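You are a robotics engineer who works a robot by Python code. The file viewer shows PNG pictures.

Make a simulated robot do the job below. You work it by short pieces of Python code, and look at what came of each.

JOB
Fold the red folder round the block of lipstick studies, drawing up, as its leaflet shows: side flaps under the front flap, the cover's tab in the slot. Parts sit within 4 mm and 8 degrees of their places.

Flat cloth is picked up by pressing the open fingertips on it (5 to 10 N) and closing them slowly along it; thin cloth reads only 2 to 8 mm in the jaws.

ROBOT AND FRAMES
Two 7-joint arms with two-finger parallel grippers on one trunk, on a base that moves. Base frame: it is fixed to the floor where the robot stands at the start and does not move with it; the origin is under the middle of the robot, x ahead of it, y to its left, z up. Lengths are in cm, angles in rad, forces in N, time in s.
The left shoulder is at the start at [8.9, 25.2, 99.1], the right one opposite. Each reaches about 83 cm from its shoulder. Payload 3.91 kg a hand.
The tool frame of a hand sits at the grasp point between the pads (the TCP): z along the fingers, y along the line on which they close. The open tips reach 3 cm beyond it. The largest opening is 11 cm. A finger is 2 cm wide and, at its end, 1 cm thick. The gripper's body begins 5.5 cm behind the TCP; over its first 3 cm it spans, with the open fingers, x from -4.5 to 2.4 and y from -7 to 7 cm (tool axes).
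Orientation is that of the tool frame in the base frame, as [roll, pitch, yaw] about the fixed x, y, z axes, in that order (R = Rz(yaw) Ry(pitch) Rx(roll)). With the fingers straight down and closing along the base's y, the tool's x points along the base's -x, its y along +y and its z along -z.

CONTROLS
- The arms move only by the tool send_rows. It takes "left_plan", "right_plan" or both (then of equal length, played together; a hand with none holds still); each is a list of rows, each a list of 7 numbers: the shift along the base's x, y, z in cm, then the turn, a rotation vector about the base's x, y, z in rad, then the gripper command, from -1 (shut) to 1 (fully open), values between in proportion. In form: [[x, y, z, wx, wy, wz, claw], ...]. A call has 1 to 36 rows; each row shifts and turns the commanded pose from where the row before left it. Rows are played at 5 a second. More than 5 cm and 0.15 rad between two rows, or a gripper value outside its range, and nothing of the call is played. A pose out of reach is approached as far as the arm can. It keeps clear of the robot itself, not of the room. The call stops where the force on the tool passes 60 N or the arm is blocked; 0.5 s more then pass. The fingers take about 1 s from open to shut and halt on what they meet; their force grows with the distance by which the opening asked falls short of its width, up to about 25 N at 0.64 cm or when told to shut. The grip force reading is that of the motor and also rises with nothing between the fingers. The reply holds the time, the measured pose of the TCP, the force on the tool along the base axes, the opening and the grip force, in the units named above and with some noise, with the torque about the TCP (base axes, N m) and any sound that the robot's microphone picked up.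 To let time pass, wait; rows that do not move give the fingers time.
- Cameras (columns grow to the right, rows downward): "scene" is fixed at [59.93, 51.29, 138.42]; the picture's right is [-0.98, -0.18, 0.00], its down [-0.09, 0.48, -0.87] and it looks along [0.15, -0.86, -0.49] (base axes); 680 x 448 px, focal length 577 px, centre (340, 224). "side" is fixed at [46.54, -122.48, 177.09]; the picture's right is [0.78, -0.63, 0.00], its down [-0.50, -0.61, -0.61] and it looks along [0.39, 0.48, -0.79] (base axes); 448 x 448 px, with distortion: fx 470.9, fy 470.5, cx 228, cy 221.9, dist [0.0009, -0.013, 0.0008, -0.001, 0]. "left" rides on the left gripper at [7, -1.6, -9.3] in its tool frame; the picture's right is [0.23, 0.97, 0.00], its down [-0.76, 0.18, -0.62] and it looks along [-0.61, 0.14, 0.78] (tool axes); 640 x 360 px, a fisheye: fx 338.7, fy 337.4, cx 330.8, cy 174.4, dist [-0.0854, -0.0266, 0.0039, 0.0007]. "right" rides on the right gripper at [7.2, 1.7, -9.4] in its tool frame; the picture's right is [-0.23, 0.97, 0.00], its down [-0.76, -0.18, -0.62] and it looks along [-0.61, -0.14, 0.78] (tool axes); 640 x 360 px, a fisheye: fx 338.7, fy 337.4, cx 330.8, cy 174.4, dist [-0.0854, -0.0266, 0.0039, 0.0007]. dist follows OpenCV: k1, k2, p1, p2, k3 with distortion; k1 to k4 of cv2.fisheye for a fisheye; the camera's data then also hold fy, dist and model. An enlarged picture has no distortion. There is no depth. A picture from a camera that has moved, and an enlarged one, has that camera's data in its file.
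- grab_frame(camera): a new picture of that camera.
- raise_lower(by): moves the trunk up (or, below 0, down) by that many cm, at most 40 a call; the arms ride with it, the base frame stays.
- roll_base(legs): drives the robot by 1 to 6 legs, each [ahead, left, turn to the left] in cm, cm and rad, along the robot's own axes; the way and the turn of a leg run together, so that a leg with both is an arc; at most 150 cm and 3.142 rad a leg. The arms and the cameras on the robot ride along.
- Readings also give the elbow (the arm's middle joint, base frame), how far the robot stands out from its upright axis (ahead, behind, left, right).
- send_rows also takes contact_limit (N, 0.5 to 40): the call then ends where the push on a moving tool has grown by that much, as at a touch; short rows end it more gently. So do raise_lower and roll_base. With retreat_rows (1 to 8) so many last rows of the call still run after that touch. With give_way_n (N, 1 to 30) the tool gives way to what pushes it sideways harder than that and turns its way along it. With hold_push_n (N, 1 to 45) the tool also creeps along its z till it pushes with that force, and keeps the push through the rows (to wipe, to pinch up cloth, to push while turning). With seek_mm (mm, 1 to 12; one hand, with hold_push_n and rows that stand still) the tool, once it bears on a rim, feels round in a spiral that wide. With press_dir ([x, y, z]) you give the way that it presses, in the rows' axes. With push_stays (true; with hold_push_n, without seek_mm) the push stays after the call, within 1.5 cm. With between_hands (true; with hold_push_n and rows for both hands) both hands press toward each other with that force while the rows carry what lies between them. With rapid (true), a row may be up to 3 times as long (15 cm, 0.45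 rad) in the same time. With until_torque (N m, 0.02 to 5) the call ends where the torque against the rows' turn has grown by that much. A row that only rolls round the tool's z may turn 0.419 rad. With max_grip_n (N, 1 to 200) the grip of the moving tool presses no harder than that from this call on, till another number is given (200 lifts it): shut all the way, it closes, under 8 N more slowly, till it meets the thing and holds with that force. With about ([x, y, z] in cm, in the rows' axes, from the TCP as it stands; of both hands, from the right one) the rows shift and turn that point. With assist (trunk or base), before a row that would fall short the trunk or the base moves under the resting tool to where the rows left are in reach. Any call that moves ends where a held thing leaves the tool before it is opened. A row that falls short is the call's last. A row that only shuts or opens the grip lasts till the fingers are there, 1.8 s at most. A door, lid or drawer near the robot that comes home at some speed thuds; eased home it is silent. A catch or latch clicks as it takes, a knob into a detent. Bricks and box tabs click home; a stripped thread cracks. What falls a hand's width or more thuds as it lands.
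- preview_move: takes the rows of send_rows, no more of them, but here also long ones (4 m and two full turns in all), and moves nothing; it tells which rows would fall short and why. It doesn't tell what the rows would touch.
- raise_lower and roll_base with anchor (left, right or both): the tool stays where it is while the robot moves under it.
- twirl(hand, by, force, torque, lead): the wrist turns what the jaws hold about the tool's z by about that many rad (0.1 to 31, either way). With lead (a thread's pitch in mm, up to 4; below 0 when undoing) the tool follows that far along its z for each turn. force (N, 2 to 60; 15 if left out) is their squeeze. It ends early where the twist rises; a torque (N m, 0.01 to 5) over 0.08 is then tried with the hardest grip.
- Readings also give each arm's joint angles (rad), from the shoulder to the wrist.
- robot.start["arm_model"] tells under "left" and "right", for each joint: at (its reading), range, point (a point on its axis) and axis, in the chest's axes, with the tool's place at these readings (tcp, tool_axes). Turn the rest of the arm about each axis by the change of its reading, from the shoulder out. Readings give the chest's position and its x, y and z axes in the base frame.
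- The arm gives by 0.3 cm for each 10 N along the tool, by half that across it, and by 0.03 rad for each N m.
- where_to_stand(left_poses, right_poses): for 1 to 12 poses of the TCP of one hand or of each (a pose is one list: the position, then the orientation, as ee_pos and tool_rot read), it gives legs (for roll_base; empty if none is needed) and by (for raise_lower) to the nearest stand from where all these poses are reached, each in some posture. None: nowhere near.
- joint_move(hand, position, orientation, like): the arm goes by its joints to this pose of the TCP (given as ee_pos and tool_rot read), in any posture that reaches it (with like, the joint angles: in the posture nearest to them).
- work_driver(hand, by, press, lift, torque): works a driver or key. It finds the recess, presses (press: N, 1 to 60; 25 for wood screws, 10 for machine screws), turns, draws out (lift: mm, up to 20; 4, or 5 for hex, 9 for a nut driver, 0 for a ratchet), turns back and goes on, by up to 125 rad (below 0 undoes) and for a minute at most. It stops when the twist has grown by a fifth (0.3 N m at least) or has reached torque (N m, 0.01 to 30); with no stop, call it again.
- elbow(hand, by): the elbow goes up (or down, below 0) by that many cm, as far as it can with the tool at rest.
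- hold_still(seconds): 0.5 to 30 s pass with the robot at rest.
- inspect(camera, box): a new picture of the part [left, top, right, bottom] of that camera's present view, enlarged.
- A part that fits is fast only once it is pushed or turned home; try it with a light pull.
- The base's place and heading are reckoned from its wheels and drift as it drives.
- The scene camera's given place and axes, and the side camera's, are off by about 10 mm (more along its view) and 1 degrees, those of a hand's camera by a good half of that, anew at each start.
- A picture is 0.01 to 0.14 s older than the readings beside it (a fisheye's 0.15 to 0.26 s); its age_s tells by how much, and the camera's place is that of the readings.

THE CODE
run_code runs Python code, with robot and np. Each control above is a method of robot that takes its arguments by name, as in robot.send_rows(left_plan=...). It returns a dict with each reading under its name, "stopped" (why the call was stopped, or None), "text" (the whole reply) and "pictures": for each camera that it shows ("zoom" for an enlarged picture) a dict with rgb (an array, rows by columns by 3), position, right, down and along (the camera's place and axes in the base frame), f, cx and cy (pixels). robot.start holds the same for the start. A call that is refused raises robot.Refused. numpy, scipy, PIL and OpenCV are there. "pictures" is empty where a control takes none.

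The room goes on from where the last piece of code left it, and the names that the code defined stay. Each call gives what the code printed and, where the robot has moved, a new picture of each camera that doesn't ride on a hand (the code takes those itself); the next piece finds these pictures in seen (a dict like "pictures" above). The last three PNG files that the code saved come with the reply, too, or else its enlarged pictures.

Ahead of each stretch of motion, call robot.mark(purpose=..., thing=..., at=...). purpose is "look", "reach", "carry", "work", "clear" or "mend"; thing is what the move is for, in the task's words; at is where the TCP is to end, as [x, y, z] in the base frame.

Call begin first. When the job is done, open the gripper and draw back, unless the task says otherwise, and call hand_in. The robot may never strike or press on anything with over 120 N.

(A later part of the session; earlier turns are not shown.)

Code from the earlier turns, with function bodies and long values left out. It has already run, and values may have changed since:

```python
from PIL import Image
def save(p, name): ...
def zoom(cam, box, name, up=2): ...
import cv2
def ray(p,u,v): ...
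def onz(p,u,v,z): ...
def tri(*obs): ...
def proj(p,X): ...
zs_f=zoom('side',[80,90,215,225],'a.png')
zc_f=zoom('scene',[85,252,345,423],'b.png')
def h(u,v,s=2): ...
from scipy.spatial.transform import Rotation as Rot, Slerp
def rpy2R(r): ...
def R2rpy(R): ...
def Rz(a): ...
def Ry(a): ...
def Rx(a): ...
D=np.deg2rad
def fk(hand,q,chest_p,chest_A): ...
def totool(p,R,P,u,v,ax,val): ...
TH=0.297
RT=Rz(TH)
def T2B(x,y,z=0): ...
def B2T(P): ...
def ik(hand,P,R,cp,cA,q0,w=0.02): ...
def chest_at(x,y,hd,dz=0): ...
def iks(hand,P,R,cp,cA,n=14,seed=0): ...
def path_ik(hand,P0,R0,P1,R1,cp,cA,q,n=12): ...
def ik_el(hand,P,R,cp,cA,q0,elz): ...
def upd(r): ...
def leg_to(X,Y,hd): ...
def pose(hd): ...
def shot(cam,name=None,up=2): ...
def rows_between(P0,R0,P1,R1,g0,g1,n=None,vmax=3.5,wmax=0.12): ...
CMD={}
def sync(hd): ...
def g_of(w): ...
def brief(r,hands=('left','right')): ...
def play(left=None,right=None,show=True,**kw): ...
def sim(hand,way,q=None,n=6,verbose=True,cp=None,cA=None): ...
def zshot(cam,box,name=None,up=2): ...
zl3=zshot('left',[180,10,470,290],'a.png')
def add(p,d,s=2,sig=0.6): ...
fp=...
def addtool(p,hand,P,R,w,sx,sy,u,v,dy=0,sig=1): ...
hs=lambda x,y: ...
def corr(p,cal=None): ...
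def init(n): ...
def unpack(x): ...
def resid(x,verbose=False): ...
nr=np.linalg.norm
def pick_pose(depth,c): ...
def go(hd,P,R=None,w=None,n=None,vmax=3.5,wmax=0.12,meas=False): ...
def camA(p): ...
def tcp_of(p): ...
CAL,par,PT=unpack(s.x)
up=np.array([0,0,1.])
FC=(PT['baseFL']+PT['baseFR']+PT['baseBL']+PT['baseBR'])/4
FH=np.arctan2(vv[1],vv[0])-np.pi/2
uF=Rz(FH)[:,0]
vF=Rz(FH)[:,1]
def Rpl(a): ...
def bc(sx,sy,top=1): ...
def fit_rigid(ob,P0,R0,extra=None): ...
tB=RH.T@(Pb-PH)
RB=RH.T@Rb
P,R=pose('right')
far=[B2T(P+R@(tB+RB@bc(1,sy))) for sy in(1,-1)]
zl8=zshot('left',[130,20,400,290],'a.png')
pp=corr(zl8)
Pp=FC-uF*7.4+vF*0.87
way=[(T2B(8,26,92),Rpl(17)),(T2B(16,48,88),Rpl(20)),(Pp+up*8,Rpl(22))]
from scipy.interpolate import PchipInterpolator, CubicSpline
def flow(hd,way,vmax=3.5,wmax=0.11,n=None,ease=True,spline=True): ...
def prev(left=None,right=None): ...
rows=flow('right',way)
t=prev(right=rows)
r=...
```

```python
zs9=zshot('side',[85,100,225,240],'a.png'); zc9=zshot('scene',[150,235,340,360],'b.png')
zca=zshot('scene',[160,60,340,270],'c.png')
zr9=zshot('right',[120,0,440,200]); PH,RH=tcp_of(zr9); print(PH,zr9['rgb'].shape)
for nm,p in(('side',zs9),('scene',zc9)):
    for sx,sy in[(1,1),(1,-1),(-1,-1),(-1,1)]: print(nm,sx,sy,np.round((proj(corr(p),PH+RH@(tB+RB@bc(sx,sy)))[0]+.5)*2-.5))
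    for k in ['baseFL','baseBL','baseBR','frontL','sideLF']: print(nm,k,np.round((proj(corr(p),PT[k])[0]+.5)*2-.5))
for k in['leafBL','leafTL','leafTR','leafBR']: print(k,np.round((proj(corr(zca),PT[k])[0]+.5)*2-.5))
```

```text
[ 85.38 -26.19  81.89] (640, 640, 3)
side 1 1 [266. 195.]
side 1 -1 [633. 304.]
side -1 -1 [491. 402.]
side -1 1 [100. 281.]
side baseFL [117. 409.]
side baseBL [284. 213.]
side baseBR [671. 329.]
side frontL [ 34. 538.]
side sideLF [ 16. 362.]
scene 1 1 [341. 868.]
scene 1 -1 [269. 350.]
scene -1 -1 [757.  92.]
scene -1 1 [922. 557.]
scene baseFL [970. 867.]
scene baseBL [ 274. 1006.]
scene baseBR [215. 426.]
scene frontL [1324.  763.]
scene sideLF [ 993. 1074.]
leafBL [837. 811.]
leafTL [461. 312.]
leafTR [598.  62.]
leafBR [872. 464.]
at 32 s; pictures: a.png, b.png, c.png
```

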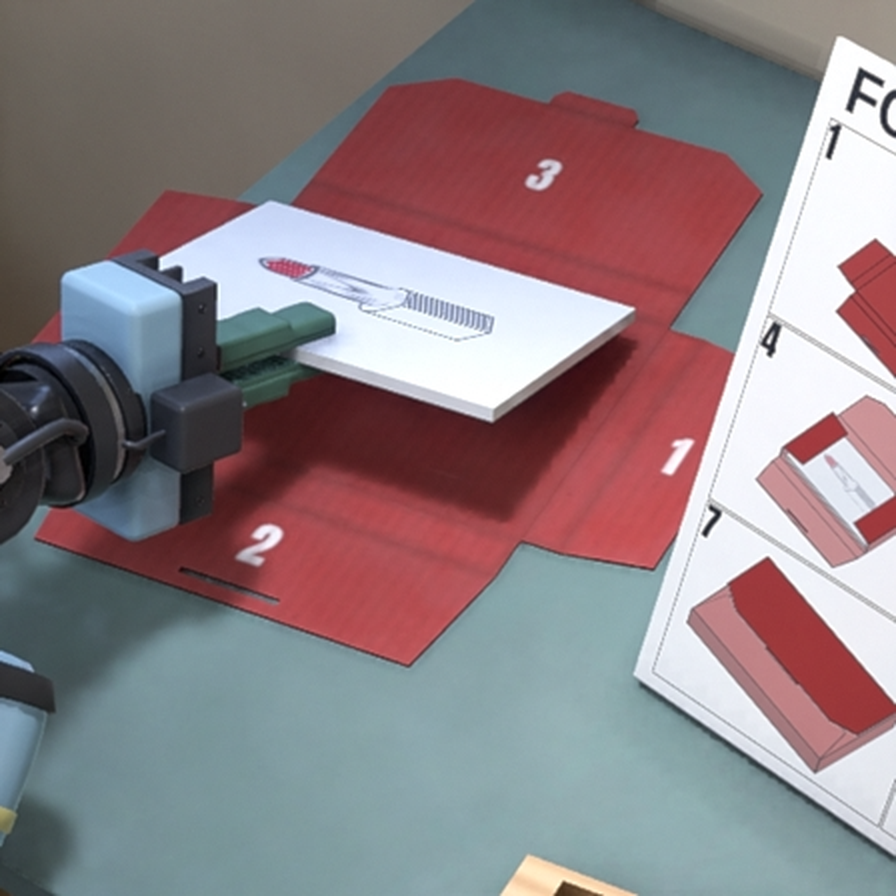

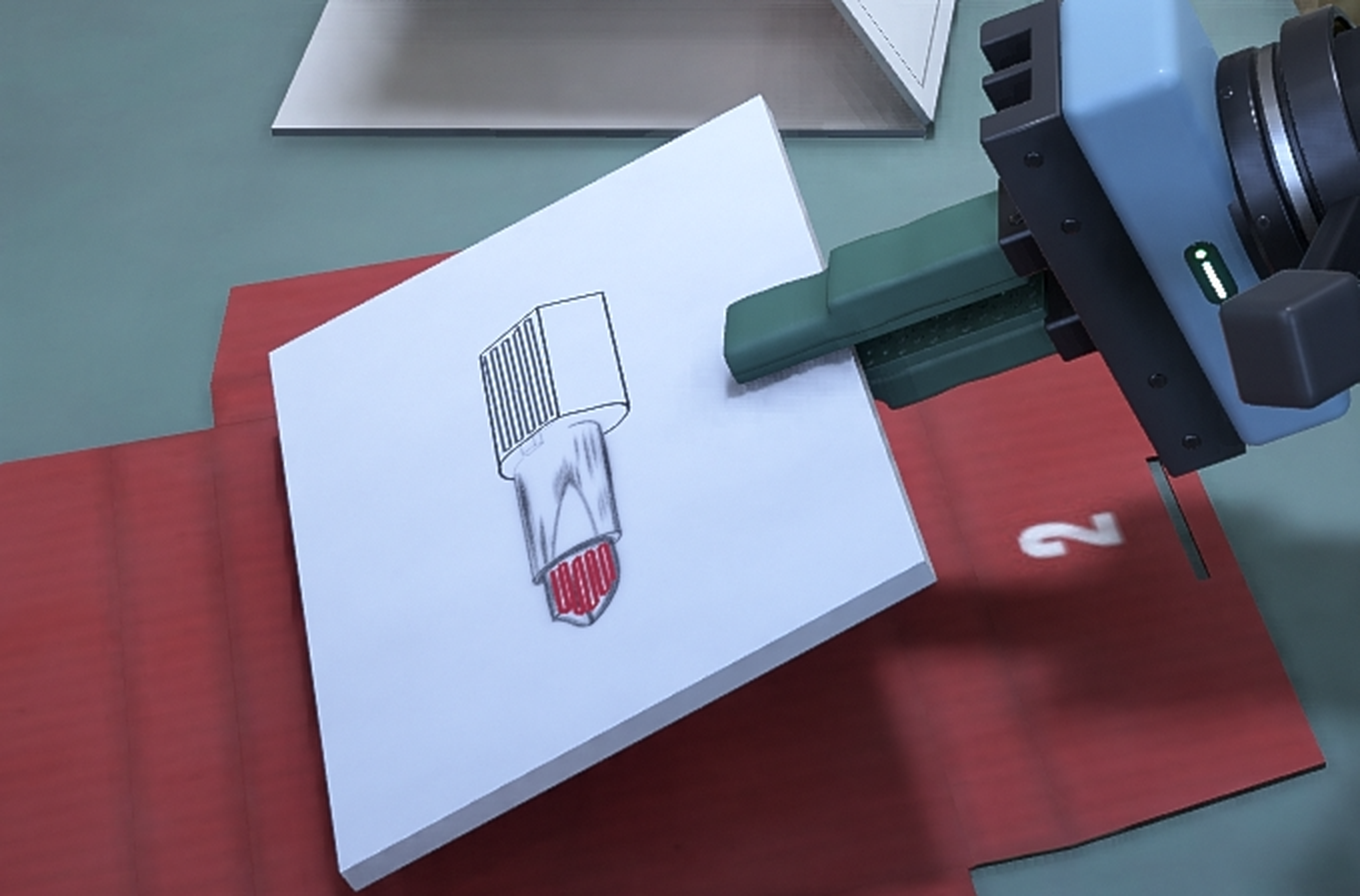

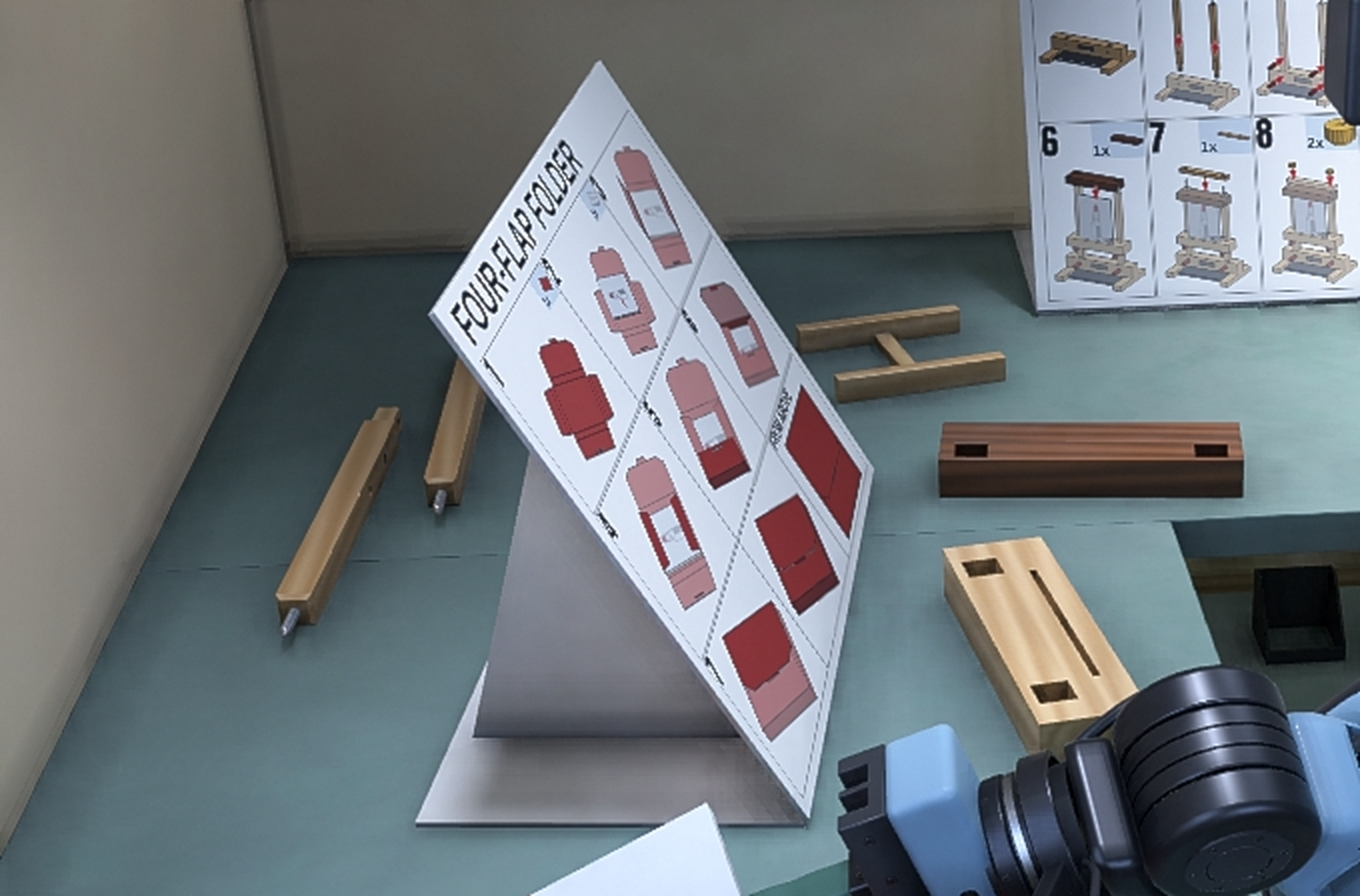

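```python
def ortho(p,C,H,z,ur,vr,s=30):
    us=np.arange(ur[1],ur[0],-1/s); vs=np.arange(vr[1],vr[0],-1/s)
    U,V=np.meshgrid(us,vs,indexing='ij'); X=np.array([C[0],C[1],z])+U[...,None]*Rz(H)[:,0]+V[...,None]*Rz(H)[:,1]
    uv=proj(corr(p),X.reshape(-1,3)).reshape(U.shape+(2,)).astype(np.float32)
    return cv2.remap(np.asarray(p['rgb']),uv[...,0],uv[...,1],cv2.INTER_CUBIC),us,vs
ZF=73.94
from scipy.ndimage import gaussian_filter1d as gf
from scipy.signal import find_peaks
for nm,p in(('scene',zc_f),('side',zs_f),('left',zl3),('left8',zl8)):
    im,us,vs=ortho(p,FC,FH,ZF,(-18,24),(-19,19),30); im=im.astype(float)
    red=im[...,0]-(im[...,1]+im[...,2])/2
    pr=im[:,(vs>3.5)&(vs<7),0].mean(1); d=gf(pr,18)-gf(pr,3); i,_=find_peaks(d,height=1.5); print(nm,'u creases',us[i])
    pr=im[(us>-6)&(us<-3)][:,:,0].mean(0); d=gf(pr,18)-gf(pr,3); i,_=find_peaks(d,height=1.5); print(nm,'v creases',vs[i])
    def edges(pr,c): 
        d=np.abs(gf(pr,1.5,order=1)); i,_=find_peaks(d,height=3); return c[i]
    print('  u edges v=5',edges(red[:,(vs>4.7)&(vs<5.3)].mean(1),us),' v=0.3',edges(red[:,(vs>-0.3)&(vs<0.3)].mean(1),us))
    for u0 in(-15.45,-9,-4,9,15,22): print('  v edges u=',u0,edges(red[(us>u0-.1)&(us<u0+.1)].mean(0),vs))
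    for v0 in(12,-12): print('  u edges v=',v0,edges(red[:,(vs>v0-.3)&(vs<v0+.3)].mean(1),us))
    if nm=='scene': Image.fromarray(im.astype(np.uint8)).save('a.png')
def B2F(P): return Rz(FH).T@(np.array(P)-FC)
for k in fp: print(k,B2F(PT[k]))
```

```text
scene u creases [ 23.23  20.73  10.33   7.83  -7.73  -9.97 -16.57]
scene v creases [ 17.67  12.93  11.     7.1    4.07   1.73  -3.67  -4.4   -5.17  -5.93  -6.67  -7.43  -9.   -11.07 -13.03 -17.97]
  u edges v=5 [ 23.03  20.53 -16.33]  v=0.3 [ 23.4   21.8   16.57  14.23 -11.33 -12.33 -12.73 -13.83 -15.2  -15.53 -16.33]
  v edges u= -15.45 [ 10.13   2.53  -2.67 -10.23]
  v edges u= -9 [ 11.03 -11.03]
  v edges u= -4 [ 17.47 -17.6 ]
  v edges u= 9 [ 16.57  11.03 -11.03]
  v edges u= 15 [ 18.47  15.5   11.     0.6    0.13  -0.2   -0.67 -11.07]
  v edges u= 22 [16.33 14.23]
  u edges v= 12 [ 22.5    7.7   -7.6  -17.37]
  u edges v= -12 [ 7.63 -7.63]
side u creases [ 20.83  10.3    7.83  -7.73  -9.93 -16.37]
side v creases [ 17.83  13.03  11.1    7.3    5.03   2.67   1.93  -2.67  -4.2   -4.97  -5.73  -6.47  -7.23  -8.8  -10.87 -12.83 -15.93 -16.67 -18.57]
  u edges v=5 [ 20.47 -16.3 ]  v=0.3 [ 21.77  16.53  14.2  -11.27 -13.27 -13.77 -15.13 -15.5  -16.3 ]
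  v edges u= -15.45 [ 14.27  10.23   2.67  -2.53 -10.03]
  v edges u= -9 [ 11.07 -10.9  -18.2 ]
  v edges u= -4 [ 17.6  -16.97]
  v edges u= 9 [ 13.57  11.   -10.93 -13.77]
  v edges u= 15 [ 11.03   0.77  -0.    -0.53 -10.93]
  v edges u= 22 [-10.57]
  u edges v= 12 [ 7.63 -7.6 ]
  u edges v= -12 [ 7.6  -7.67]
left u creases [  8.77  -7.73  -9.93 -16.33]
left v creases [ 17.73  12.93  11.03   1.87  -1.97  -4.27  -6.53  -7.3   -8.9  -10.97 -12.93 -17.97]
  u edges v=5 [  8.37 -16.27]  v=0.3 [  7.53 -11.27 -13.77 -15.13 -15.47 -16.27]
  v edges u= -15.45 [ 18.13  10.17   2.7   -2.57 -10.07]
  v edges u= -9 [ 11.   -10.93]
  v edges u= -4 [ 17.43 -17.47]
  v edges u= 9 [13.5  10.93]
  v edges u= 15 []
  v edges u= 22 []
  u edges v= 12 [ 7.47 -7.63]
  u edges v= -12 [ 5.57 -7.63]
left8 u creases [ 17.13  10.2    7.77  -7.73  -9.97 -16.37]
left8 v creases [ 17.83  13.1   11.17   2.17   1.33  -8.87 -10.9  -12.9  -17.73]
  u edges v=5 [ 16.7 -16.3]  v=0.3 [ 14.1   -1.   -13.27 -13.77 -15.17 -15.5  -16.3 ]
  v edges u= -15.45 [ 18.43  10.27   2.8   -2.47 -10.03 -18.1 ]
  v edges u= -9 [ 17.2   11.13   3.17  -3.1  -10.9 ]
  v edges u= -4 [ 17.6    1.87 -11.03 -17.43]
  v edges u= 9 [13.87 11.1  -7.07]
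  v edges u= 15 [12.77 11.1   0.7  -0.03 -0.5 ]
  v edges u= 22 []
  u edges v= 12 [ 7.53 -7.63]
  u edges v= -12 [-3.   -7.63]
frontL [-16.28  10.     0.01]
frontR [-16.3   -9.9    0.03]
baseFL [-7.65 11.08  0.02]
baseFR [ -7.63 -10.99   0.01]
baseBL [ 7.65 10.96 -0.02]
baseBR [  7.63 -11.06  -0.01]
sideLF [-6.76 17.46  0.  ]
sideLB [ 6.86 17.44 -0.02]
sideRF [ -6.85 -17.49   0.02]
covL1 [18.44 10.97  0.01]
covL2 [20.48  7.93 -0.01]
covR2 [20.46 -7.89  0.02]
covR1 [ 18.38 -10.93   0.01]
at 32 s; pictures: a.png
```

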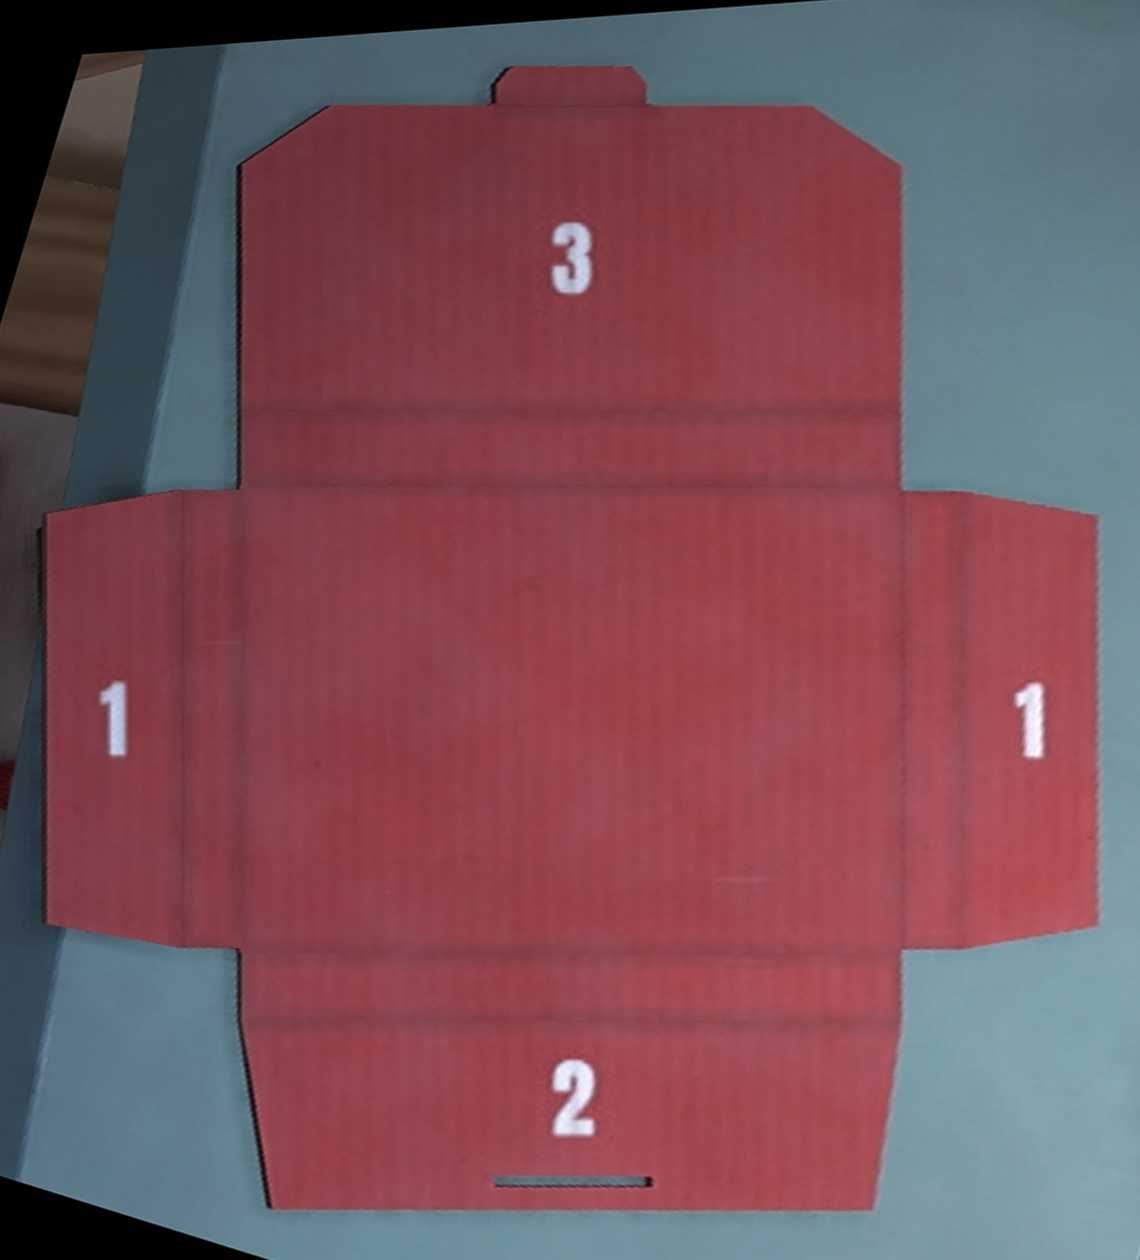

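```python
BL_,BW_=20.32,14.08
ob=[(zs9,bc(1,1),(270,200)),(zs9,bc(1,-1),(635,309)),(zs9,bc(-1,-1),(494,408)),(zs9,bc(-1,-1,0),(492,422)),(zs9,bc(1,-1,0),(633,323)),
(zc9,bc(1,1),(340,872)),(zc9,bc(1,-1),(269,353)),(zc9,bc(-1,-1),(760,95)),(zc9,bc(-1,1),(924,561)),(zc9,bc(1,1,0),(355,890)),(zc9,bc(-1,1,0),(937,582))]
Pb,Rb=fit_rigid(ob,PH+RH@tB,RH@RB)
print(B2F(Pb),np.rad2deg(R2rpy(Rz(FH).T@Rb)),'from tcp',B2F(PH+RH@tB),np.rad2deg(R2rpy(Rz(FH).T@RH@RB)))
for sy in(1,-1): print(B2F(Pb+Rb@bc(1,sy,0)),B2F(Pb+Rb@bc(-1,sy,0)))
for k,uv in {'baseBR':(672,330),'baseFR':(522,542),'frontR':(409,662),'covR1':(762,193)}.items(): print(k,B2F(onz(corr(zs9),*h(*uv),ZF)))
for k,uv in {'baseFL':(969,867),'frontL':(1325,762),'baseBR':(215,427)}.items(): print(k,B2F(onz(corr(zc9),*h(*uv),ZF)))
```

```text
res [ 0.1  0.   0.1 -0.4 -0.3 -0.1  0.2 -0.4  0.5 -1.1  0.8 -0.7  0.7  0.1 -0.1  1.2 -0.6  0.4  0.9 -0.1 -0.8  0. ]
[-0.88 -0.11  4.62] [ 0.26 22.18  0.41] from tcp [-0.84  0.04  4.85] [ 0.38 22.35  0.53]
[ 5.59 10.1   2.  ] [-7.45 10.    7.32]
[  5.7  -10.22   1.92] [ -7.34 -10.31   7.23]
baseBR [  7.59 -11.15  -0.  ]
baseFR [ -7.72 -11.03  -0.  ]
frontR [-16.11  -9.81  -0.  ]
covR1 [ 18.38 -10.91  -0.  ]
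baseFL [-7.62 11.04 -0.  ]
frontL [-16.3    9.96  -0.  ]
baseBR [  7.62 -11.02  -0.  ]
at 32 s; pictures: none, as the robot has not moved
```

```python
RF=Rz(FH)
def F2B(u,v,z=0): return FC+RF@np.array([u,v,z])
beta=D(22.2)
Rb_t=RF@Ry(beta); Pb_t=F2B(BW_/2,0.03,0.06)-Rb_t@bc(1,0,0)
dR=Rb_t@Rb.T
Pt=Pb_t+dR@(PH-Pb); Rt=dR@RH
print('shift',Rz(FH).T@(Pt-PH))
Pc,Rc,_=CMD['right']
rows=flow('right',[(Pc+(Pt-PH)*np.array([1,1,0.6]),dR@Rc),(Pc+Pt-PH,dR@Rc)],n=6)
r=play(right=rows,contact_limit=3)
r=upd(robot.hold_still(seconds=0.5))
zs9=zshot('side',[85,100,225,240],'a.png'); zc9=zshot('scene',[150,245,340,370],'b.png')
zr9=zshot('right',[120,0,440,200]); PH2,RH2=tcp_of(zr9); print(Rz(FH).T@(PH2-Pt))
```

```text
shift [ 1.4   0.19 -1.9 ]
t 34.0 stopped=None
 right P[ 86.75 -25.33  80.08] T[26.06 55.26 80.08] rpy[1.94, 0.099, 1.812] F[0.0, -0.2, -1.4] tq[-0.02, 0.07, 0.01] w0.65 gf24.8
    q[ 0.9  -0.06 -0.36  1.67 -0.5  -0.94  2.02] elbowT[-18.53  46.1   76.4 ] 
right joints allow a turn about the tool's z of: [0.524, -6.283] chest [25.48, -30.37, 107.83]
[-0.02  0.09 -0.03]
at 35 s; pictures: scene, side, a.png, b.png
```

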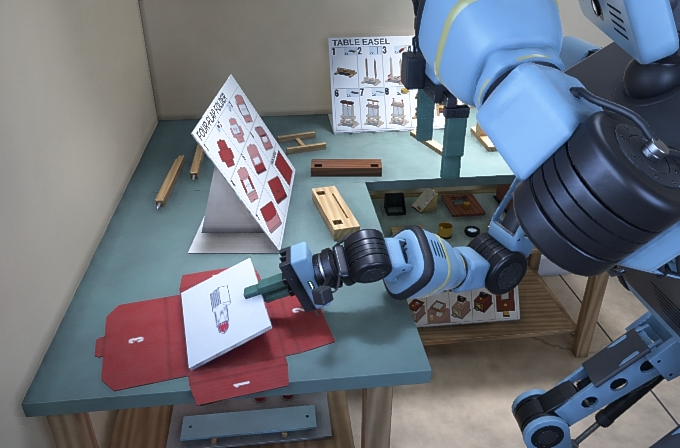

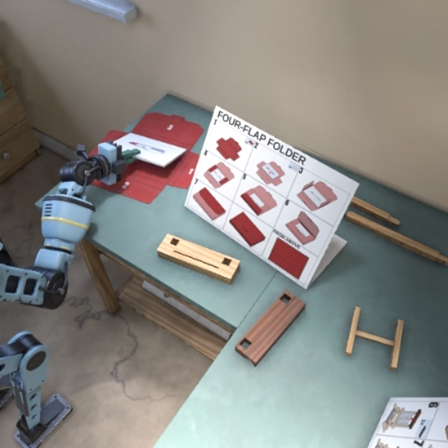

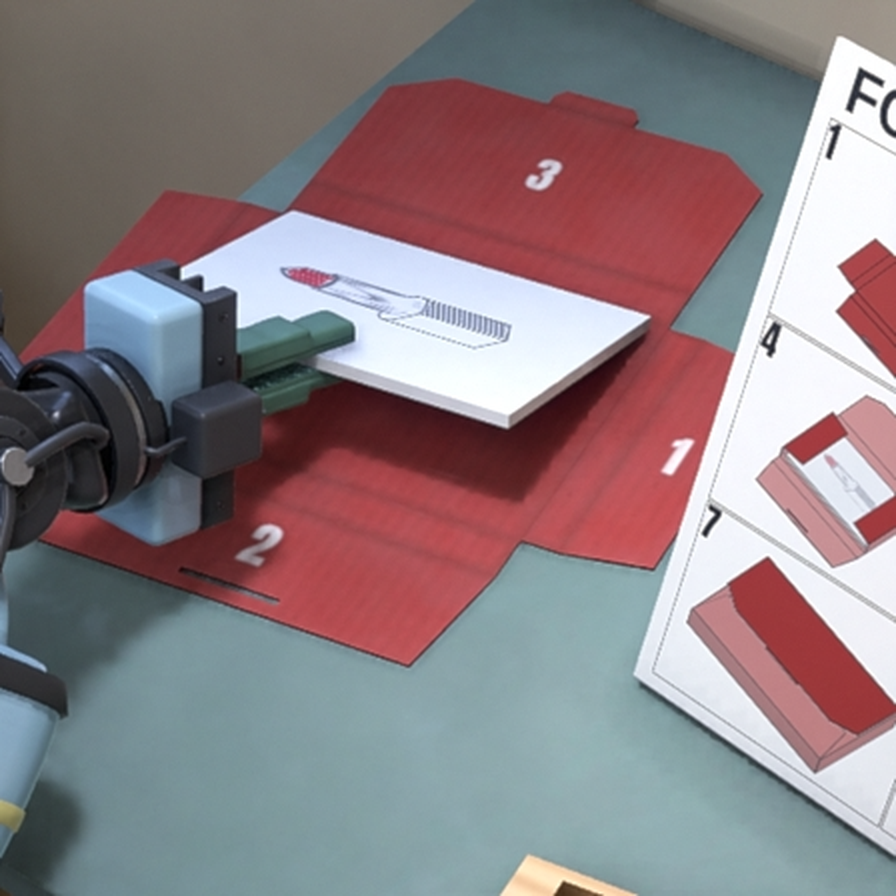

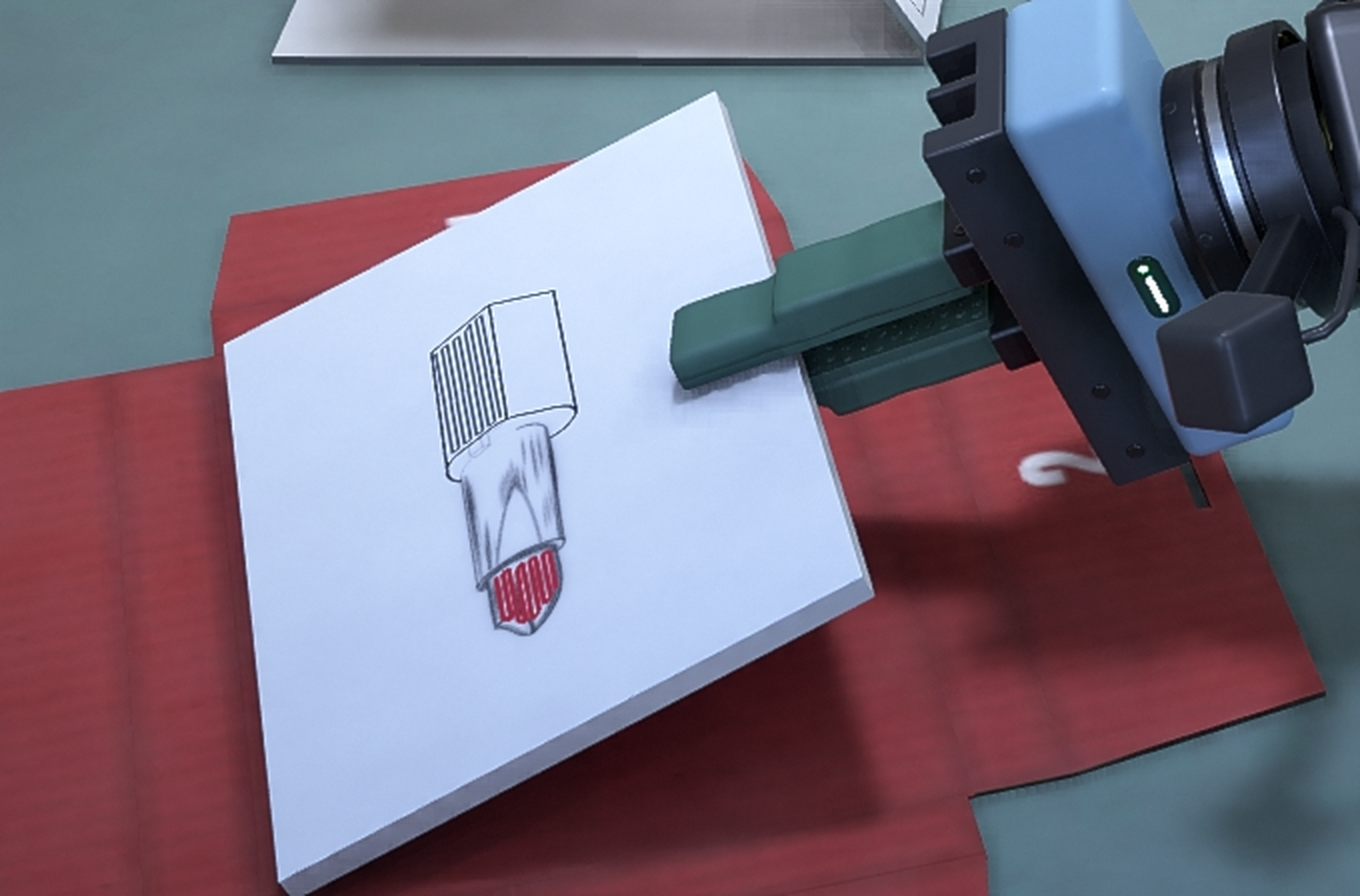

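```python
ob=[(zs9,bc(1,1),(292,210)),(zs9,bc(1,-1),(651,316)),(zs9,bc(-1,-1),(510,416)),(zs9,bc(-1,-1,0),(508,429)),(zs9,bc(1,-1,0),(648,330)),
(zc9,bc(1,1),(279,880)),(zc9,bc(1,-1),(223,345)),(zc9,bc(-1,-1),(714,92)),(zc9,bc(-1,1),(862,575)),(zc9,bc(-1,1,0),(875,596))]
Pb,Rb=fit_rigid(ob,Pb_t,Rb_t)
for sy in(1,-1): print(B2F(Pb+Rb@bc(1,sy,0)),B2F(Pb+Rb@bc(-1,sy,0)))
far=B2F(Pb+Rb@bc(1,0,0))
if abs(far[0]-7.04)<0.2 and abs(far[1])<0.2 and far[2]<0.25:
    Pc0,Rc0,_=CMD['right']; Pc0=Pc0.copy(); Rc0=Rc0.copy()
    def tcp_rel(al,be,w,s):
        N=np.array([-BW_*np.cos(D(be)),0,BW_*np.sin(D(be))])
        return N+Ry(D(al))@np.array([-0.37-s,0,w/2])
    def rel_pose(al,be,w,s):
        return (Pc0+RF@(tcp_rel(al,be,w,s)-tcp_rel(22.2,22.2,0.65,0)), RF@Ry(D(al-22.2))@RF.T@Rc0, w)
    r=play(right=[[0,0,0,0,0,0,g_of(w)] for w in(0.9,1.6,2.4,3.0,3.0)])
    if r['right_gripper_width']>2.5:
        ks=np.linspace(0,1,7)[1:]
        way=[rel_pose(22.2+(45-22.2)*k,17.5+(12.3-17.5)*k,3.0+1.6*k,0) for k in ks]
        r=play(right=flow('right',way,n=9),contact_limit=5)
        zs9=zshot('side',[85,100,225,240],'a.png'); zc9=zshot('scene',[150,255,340,380],'b.png')
```

```text
res [ 0.2 -0.1 -0.1  0.  -0.1 -0.6  0.4 -0.5  0.8 -0.8  1.1 -0.7  0.8  0.1 -0.1  0.9 -0.2  0.5 -0.3 -0.1]
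[ 7.1  10.11  0.15] [-5.96 10.15  5.42]
[  7.07 -10.21   0.22] [ -5.99 -10.17   5.49]
t 36.1 stopped=None
 right P[ 86.76 -25.32  80.1 ] T[26.08 55.27 80.1 ] rpy[1.944, 0.097, 1.811] F[0.1, -0.6, -0.2] tq[0.01, 0.01, 0.0] w2.96 gf0.1
    q[ 0.9  -0.06 -0.36  1.67 -0.49 -0.94  2.01] elbowT[-18.67  46.25  76.02] 
right joints allow a turn about the tool's z of: [0.524, -6.283] chest [25.47, -30.38, 107.83]
t 38.6 stopped=None
 right P[ 87.37 -25.01  79.18] T[26.75 55.39 79.18] rpy[2.34, 0.173, 1.865] F[-0.7, 0.0, 0.2] tq[-0.04, 0.02, 0.0] w4.65 gf0.2
    q[ 1.09 -0.11 -0.33  1.54 -0.31 -1.36  1.81] elbowT[-13.1   47.67  79.65] 
right joints allow a turn about the tool's z of: [0.698, -6.283] chest [25.47, -30.38, 107.82]
at 39 s; pictures: scene, side, a.png, b.png
```

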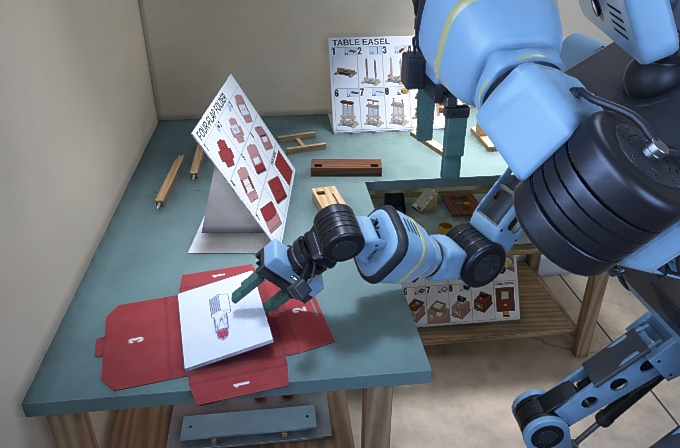

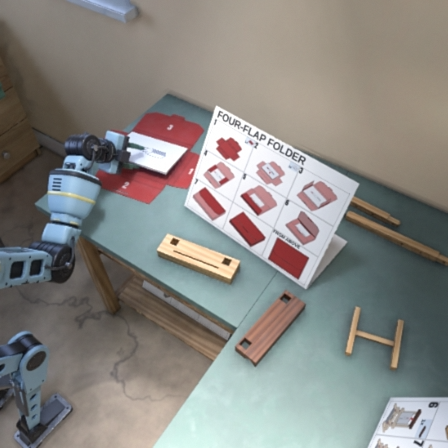

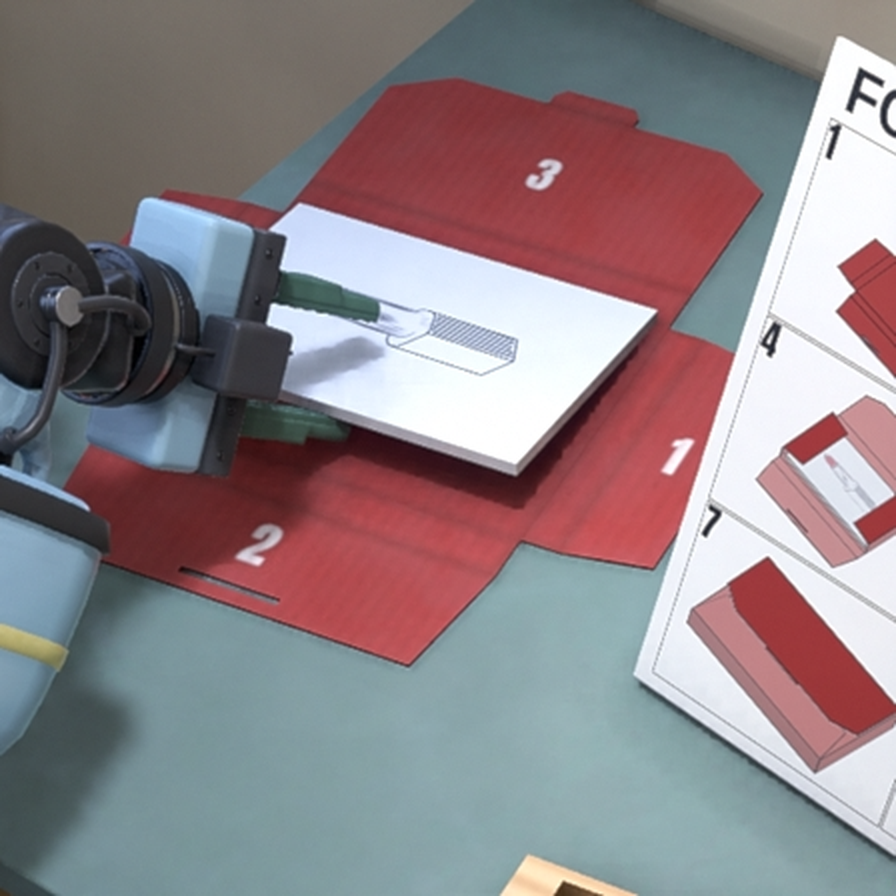

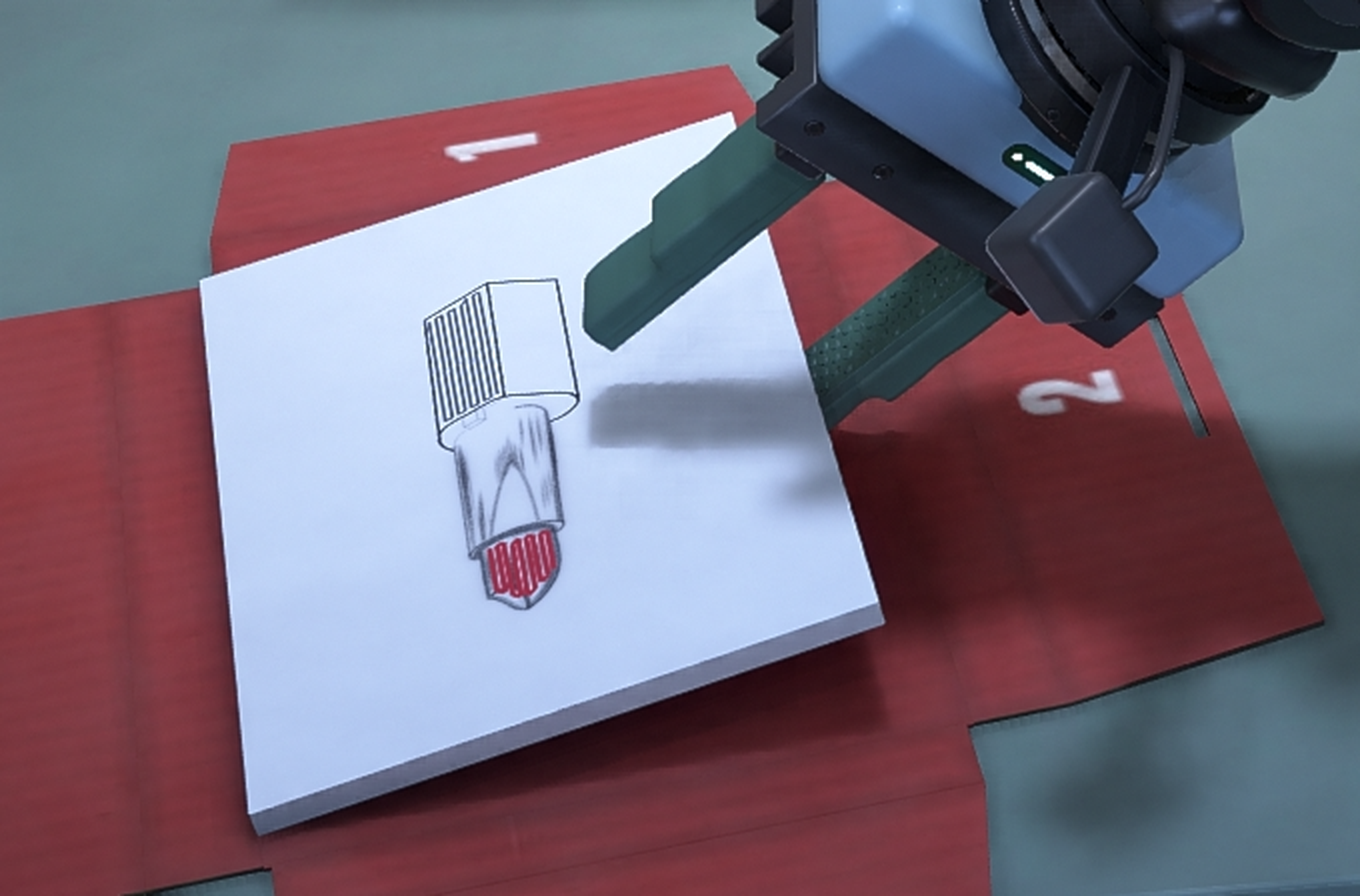

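```python
ob=[(zs9,bc(1,1),(299,202)),(zs9,bc(1,-1),(658,310)),(zs9,bc(-1,-1),(518,464)),(zs9,bc(-1,-1,0),(516,476)),
(zc9,bc(1,1),(248,815)),(zc9,bc(1,1,0),(259,836)),(zc9,bc(1,-1),(200,280)),(zc9,bc(-1,-1),(731,112)),(zc9,bc(-1,1),(878,602)),(zc9,bc(-1,1,0),(885,624))]
Pb,Rb=fit_rigid(ob,Pb_t,Rb_t)
for sy in(1,-1): print(B2F(Pb+Rb@bc(1,sy,0)),B2F(Pb+Rb@bc(-1,sy,0)))
print(np.rad2deg(R2rpy(RF.T@Rb)))
zr9=zshot('right',[170,0,400,230],'a.png',1.5); PH2,RH2=tcp_of(zr9)
w=4.65
for sx in(1,-1): print('pad tip',B2F(PH2+RH2@[sx,-w/2,3]),'outer',B2F(PH2+RH2@[sx,-w/2-1,3]))
print('near edge in tool',RH2.T@(Pb+Rb@np.array([-BW_/2,0.87,0])-PH2))
```

```text
res [ 0.3  0.5 -0.4 -0.  -0.9 -0.5  0.3 -0.7  1.6 -0.7  0.8 -0.6  0.5  0.1 -0.8  0.8 -0.8  0.4 -0.9  0.2]
[ 7.86 10.07  0.06] [-6.   10.11  2.54]
[  7.81 -10.25   0.07] [ -6.05 -10.21   2.55]
[-0.04 10.13 -0.16]
pad tip [-4.63  1.23  1.32] outer [-5.34  1.23  0.61]
pad tip [-4.98 -0.71  1.67] outer [-5.69 -0.71  0.96]
near edge in tool [ 0.15 -2.44  1.31]
at 39 s; pictures: a.png
```

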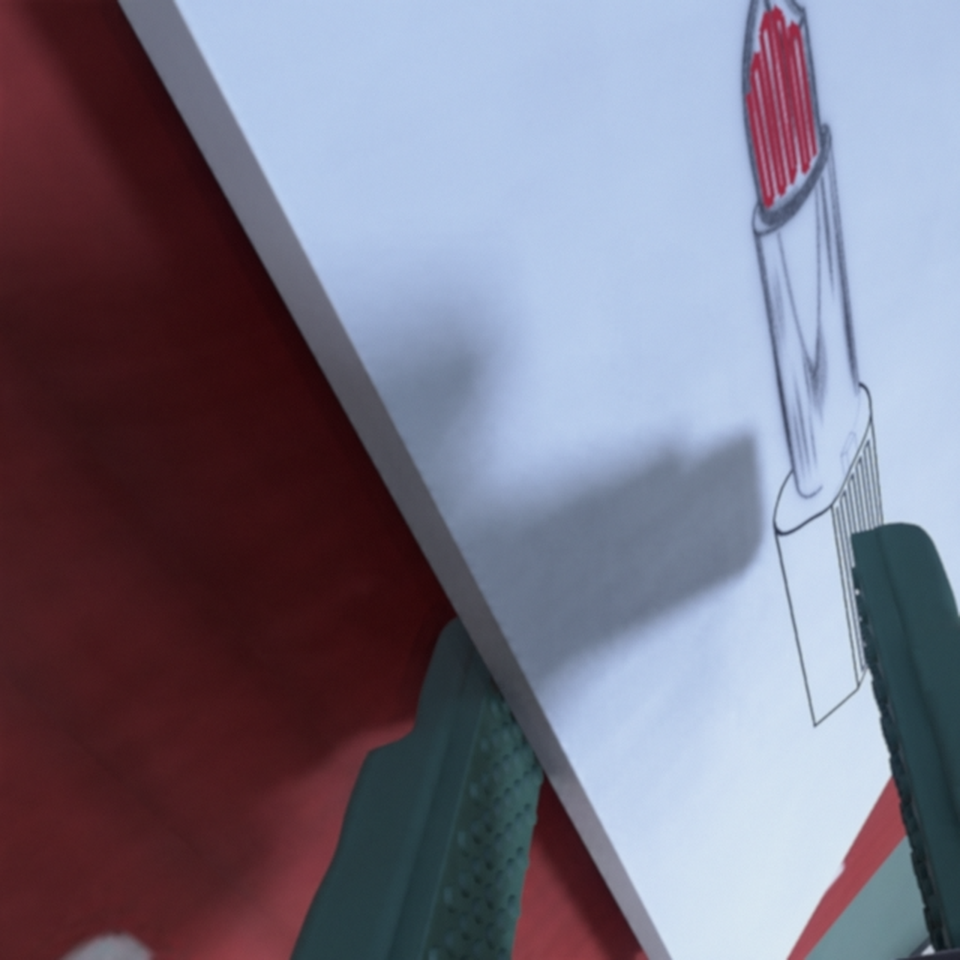

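```python
g=CMD['right'][2]
robot.mark(purpose='carry',thing='block of lipstick studies',at=list(CMD['right'][0]-uF*2.6))
rows=[list(-uF*0.3-up*0.15)+[0,0,0,g],list(-uF*0.4-up*0.2)+[0,0,0,g]]+[list(-uF*0.5)+[0,0,0,g]]*4
r=play(right=rows,contact_limit=5)
r=upd(robot.hold_still(seconds=0.5))
zs9=zshot('side',[85,100,225,240],'a.png'); zc9=zshot('scene',[150,255,340,380],'b.png')
```

```text
t 40.3 stopped=None
 right P[ 85.   -26.26  78.81] T[24.12 54.88 78.81] rpy[2.336, 0.174, 1.865] F[0.5, 0.8, -0.1] tq[0.02, 0.01, 0.0] w4.61 gf0.1
    q[ 1.02 -0.09 -0.35  1.66 -0.31 -1.4   1.81] elbowT[-15.07  46.77  78.58] 
right joints allow a turn about the tool's z of: [0.698, -6.283] chest [25.47, -30.39, 107.83]
at 41 s; pictures: scene, side, a.png, b.png
```

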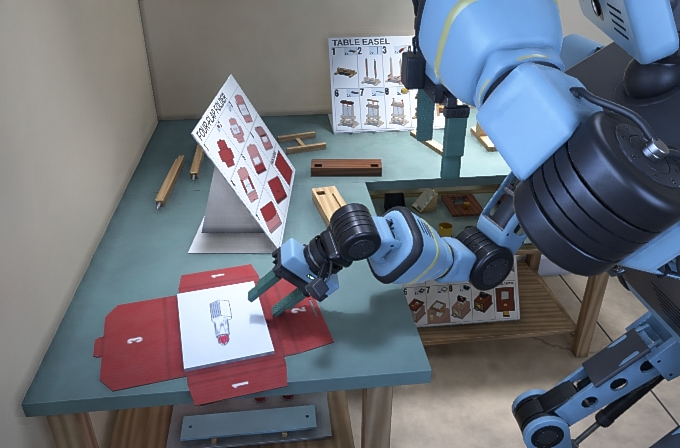

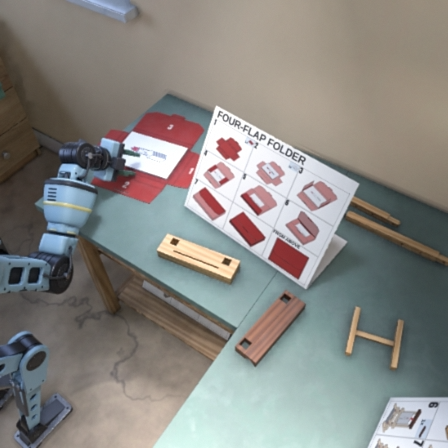

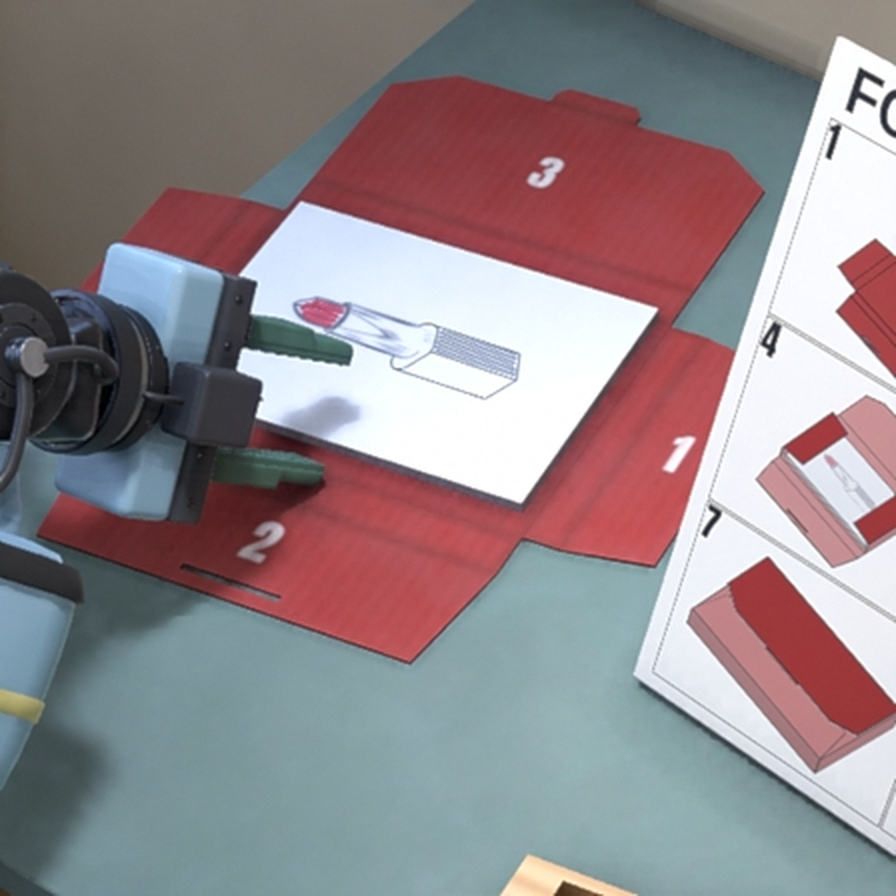

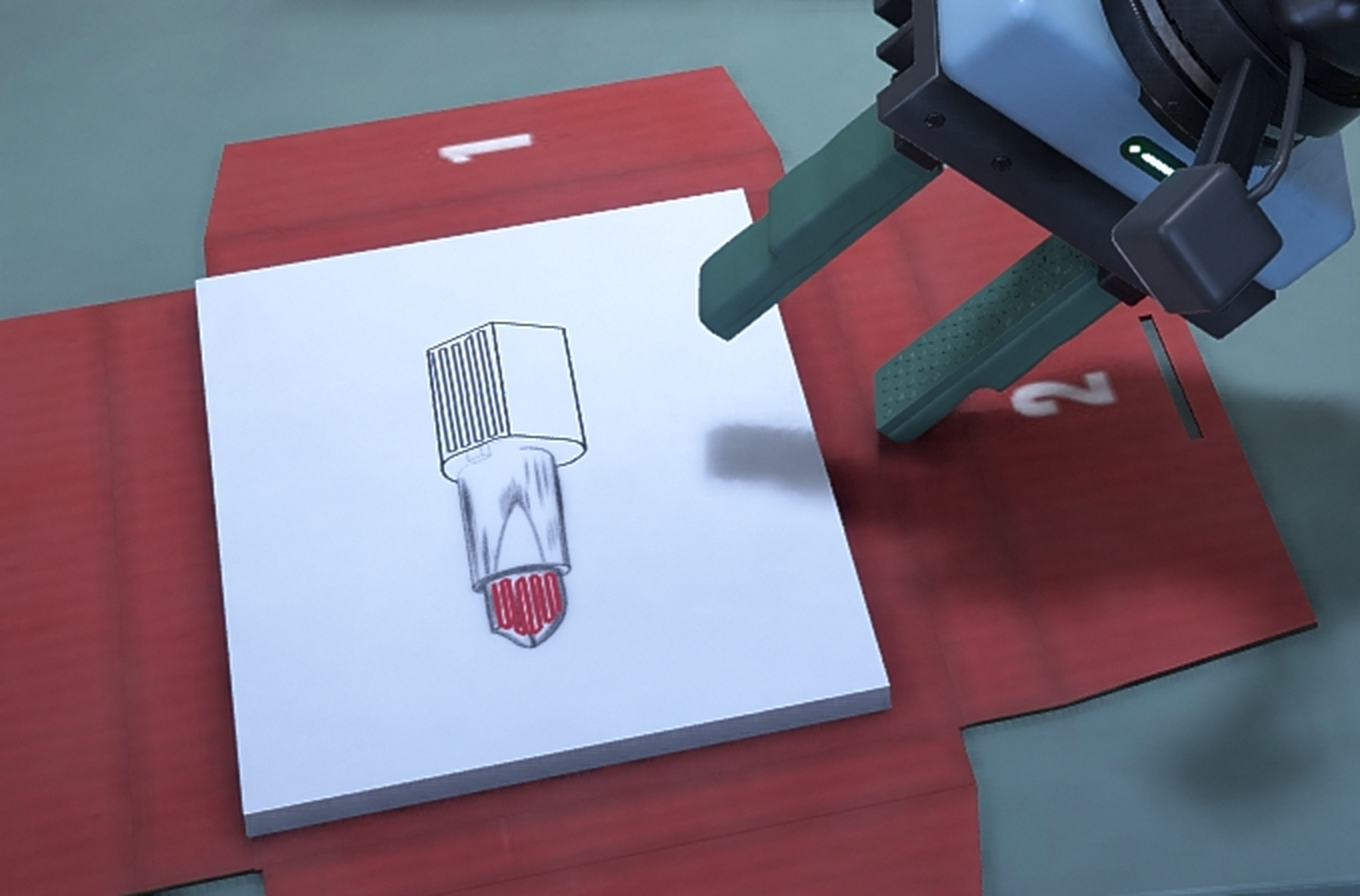

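```python
g=CMD['right'][2]
XT=RT[:,0]; YT=RT[:,1]
robot.mark(purpose='work',thing='red folder',at=list(CMD['right'][0]-XT*20.5+YT*0.8))
r=play(right=[[0,0,-0.15,0,0,0,g]]*5,contact_limit=3)
print(r['text'][-300:])
z=zshot('right',[170,0,400,230]); P_,R_=tcp_of(z); print('corner',B2F(P_+R_@[1,-4.6/2-1,3]))
d=-XT*1.0+YT*0.04
r=play(right=[[0,0,0,0,0,0,g]]*2+[list(d*s_)+[0,0,0,g] for s_ in(0.4,0.8,1.2,1.3,1.3)],hold_push_n=6,press_dir=[0,0,-1])
zc9=zshot('scene',[150,255,400,420],'b.png',1.5)
```

```text
t 42.0 stopped=stopped in row 4 (right hand): the force on the tool changed by as much as was asked; the commanded pose now lies on the row's line, as far along as the tool got
 right P[ 84.97 -26.17  78.81] T[24.12 54.98 78.81] rpy[2.336, 0.174, 1.865] F[0.2, 0.5, 1.0] tq[-0.03, 0.01, -0.02] w4.58 gf0.1
    q[ 1.01 -0.09 -0.35  1.66 -0.31 -1.4   1.81] elbowT[-15.53  46.79  78.12] 
right joints allow a turn about the tool's z of: [0.698, -6.283]
stopped in row 4 (right hand): the force on the tool changed by as much as was asked; the commanded pose now lies on the row's line, as far along as the tool got chest [25.45, -30.38, 107.83]
9, 31.2]
chest position: [25.45, -30.38, 107.83]
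chest axes: [[0.8124, 0.2451, -0.5292], [-0.2888, 0.9574, 0.0], [0.5066, 0.1528, 0.8485]]
stopped in row 4 (right hand): the force on the tool changed by as much as was asked; the commanded pose now lies on the row's line, as far along as the tool got
corner [-8.17  1.29  0.31]
t 43.9 stopped=None
 right P[ 80.16 -27.45  78.64] T[19.14 55.16 78.64] rpy[2.329, 0.169, 1.866] F[1.9, -0.1, 5.1] tq[0.04, -0.06, 0.01] w4.54 gf0.0
    q[ 0.88 -0.08 -0.37  1.85 -0.36 -1.46  1.8 ] elbowT[-19.49  47.    76.27] 
right joints allow a turn about the tool's z of: [0.524, -6.283] chest [25.44, -30.38, 107.83]
at 44 s; pictures: scene, side, b.png
```

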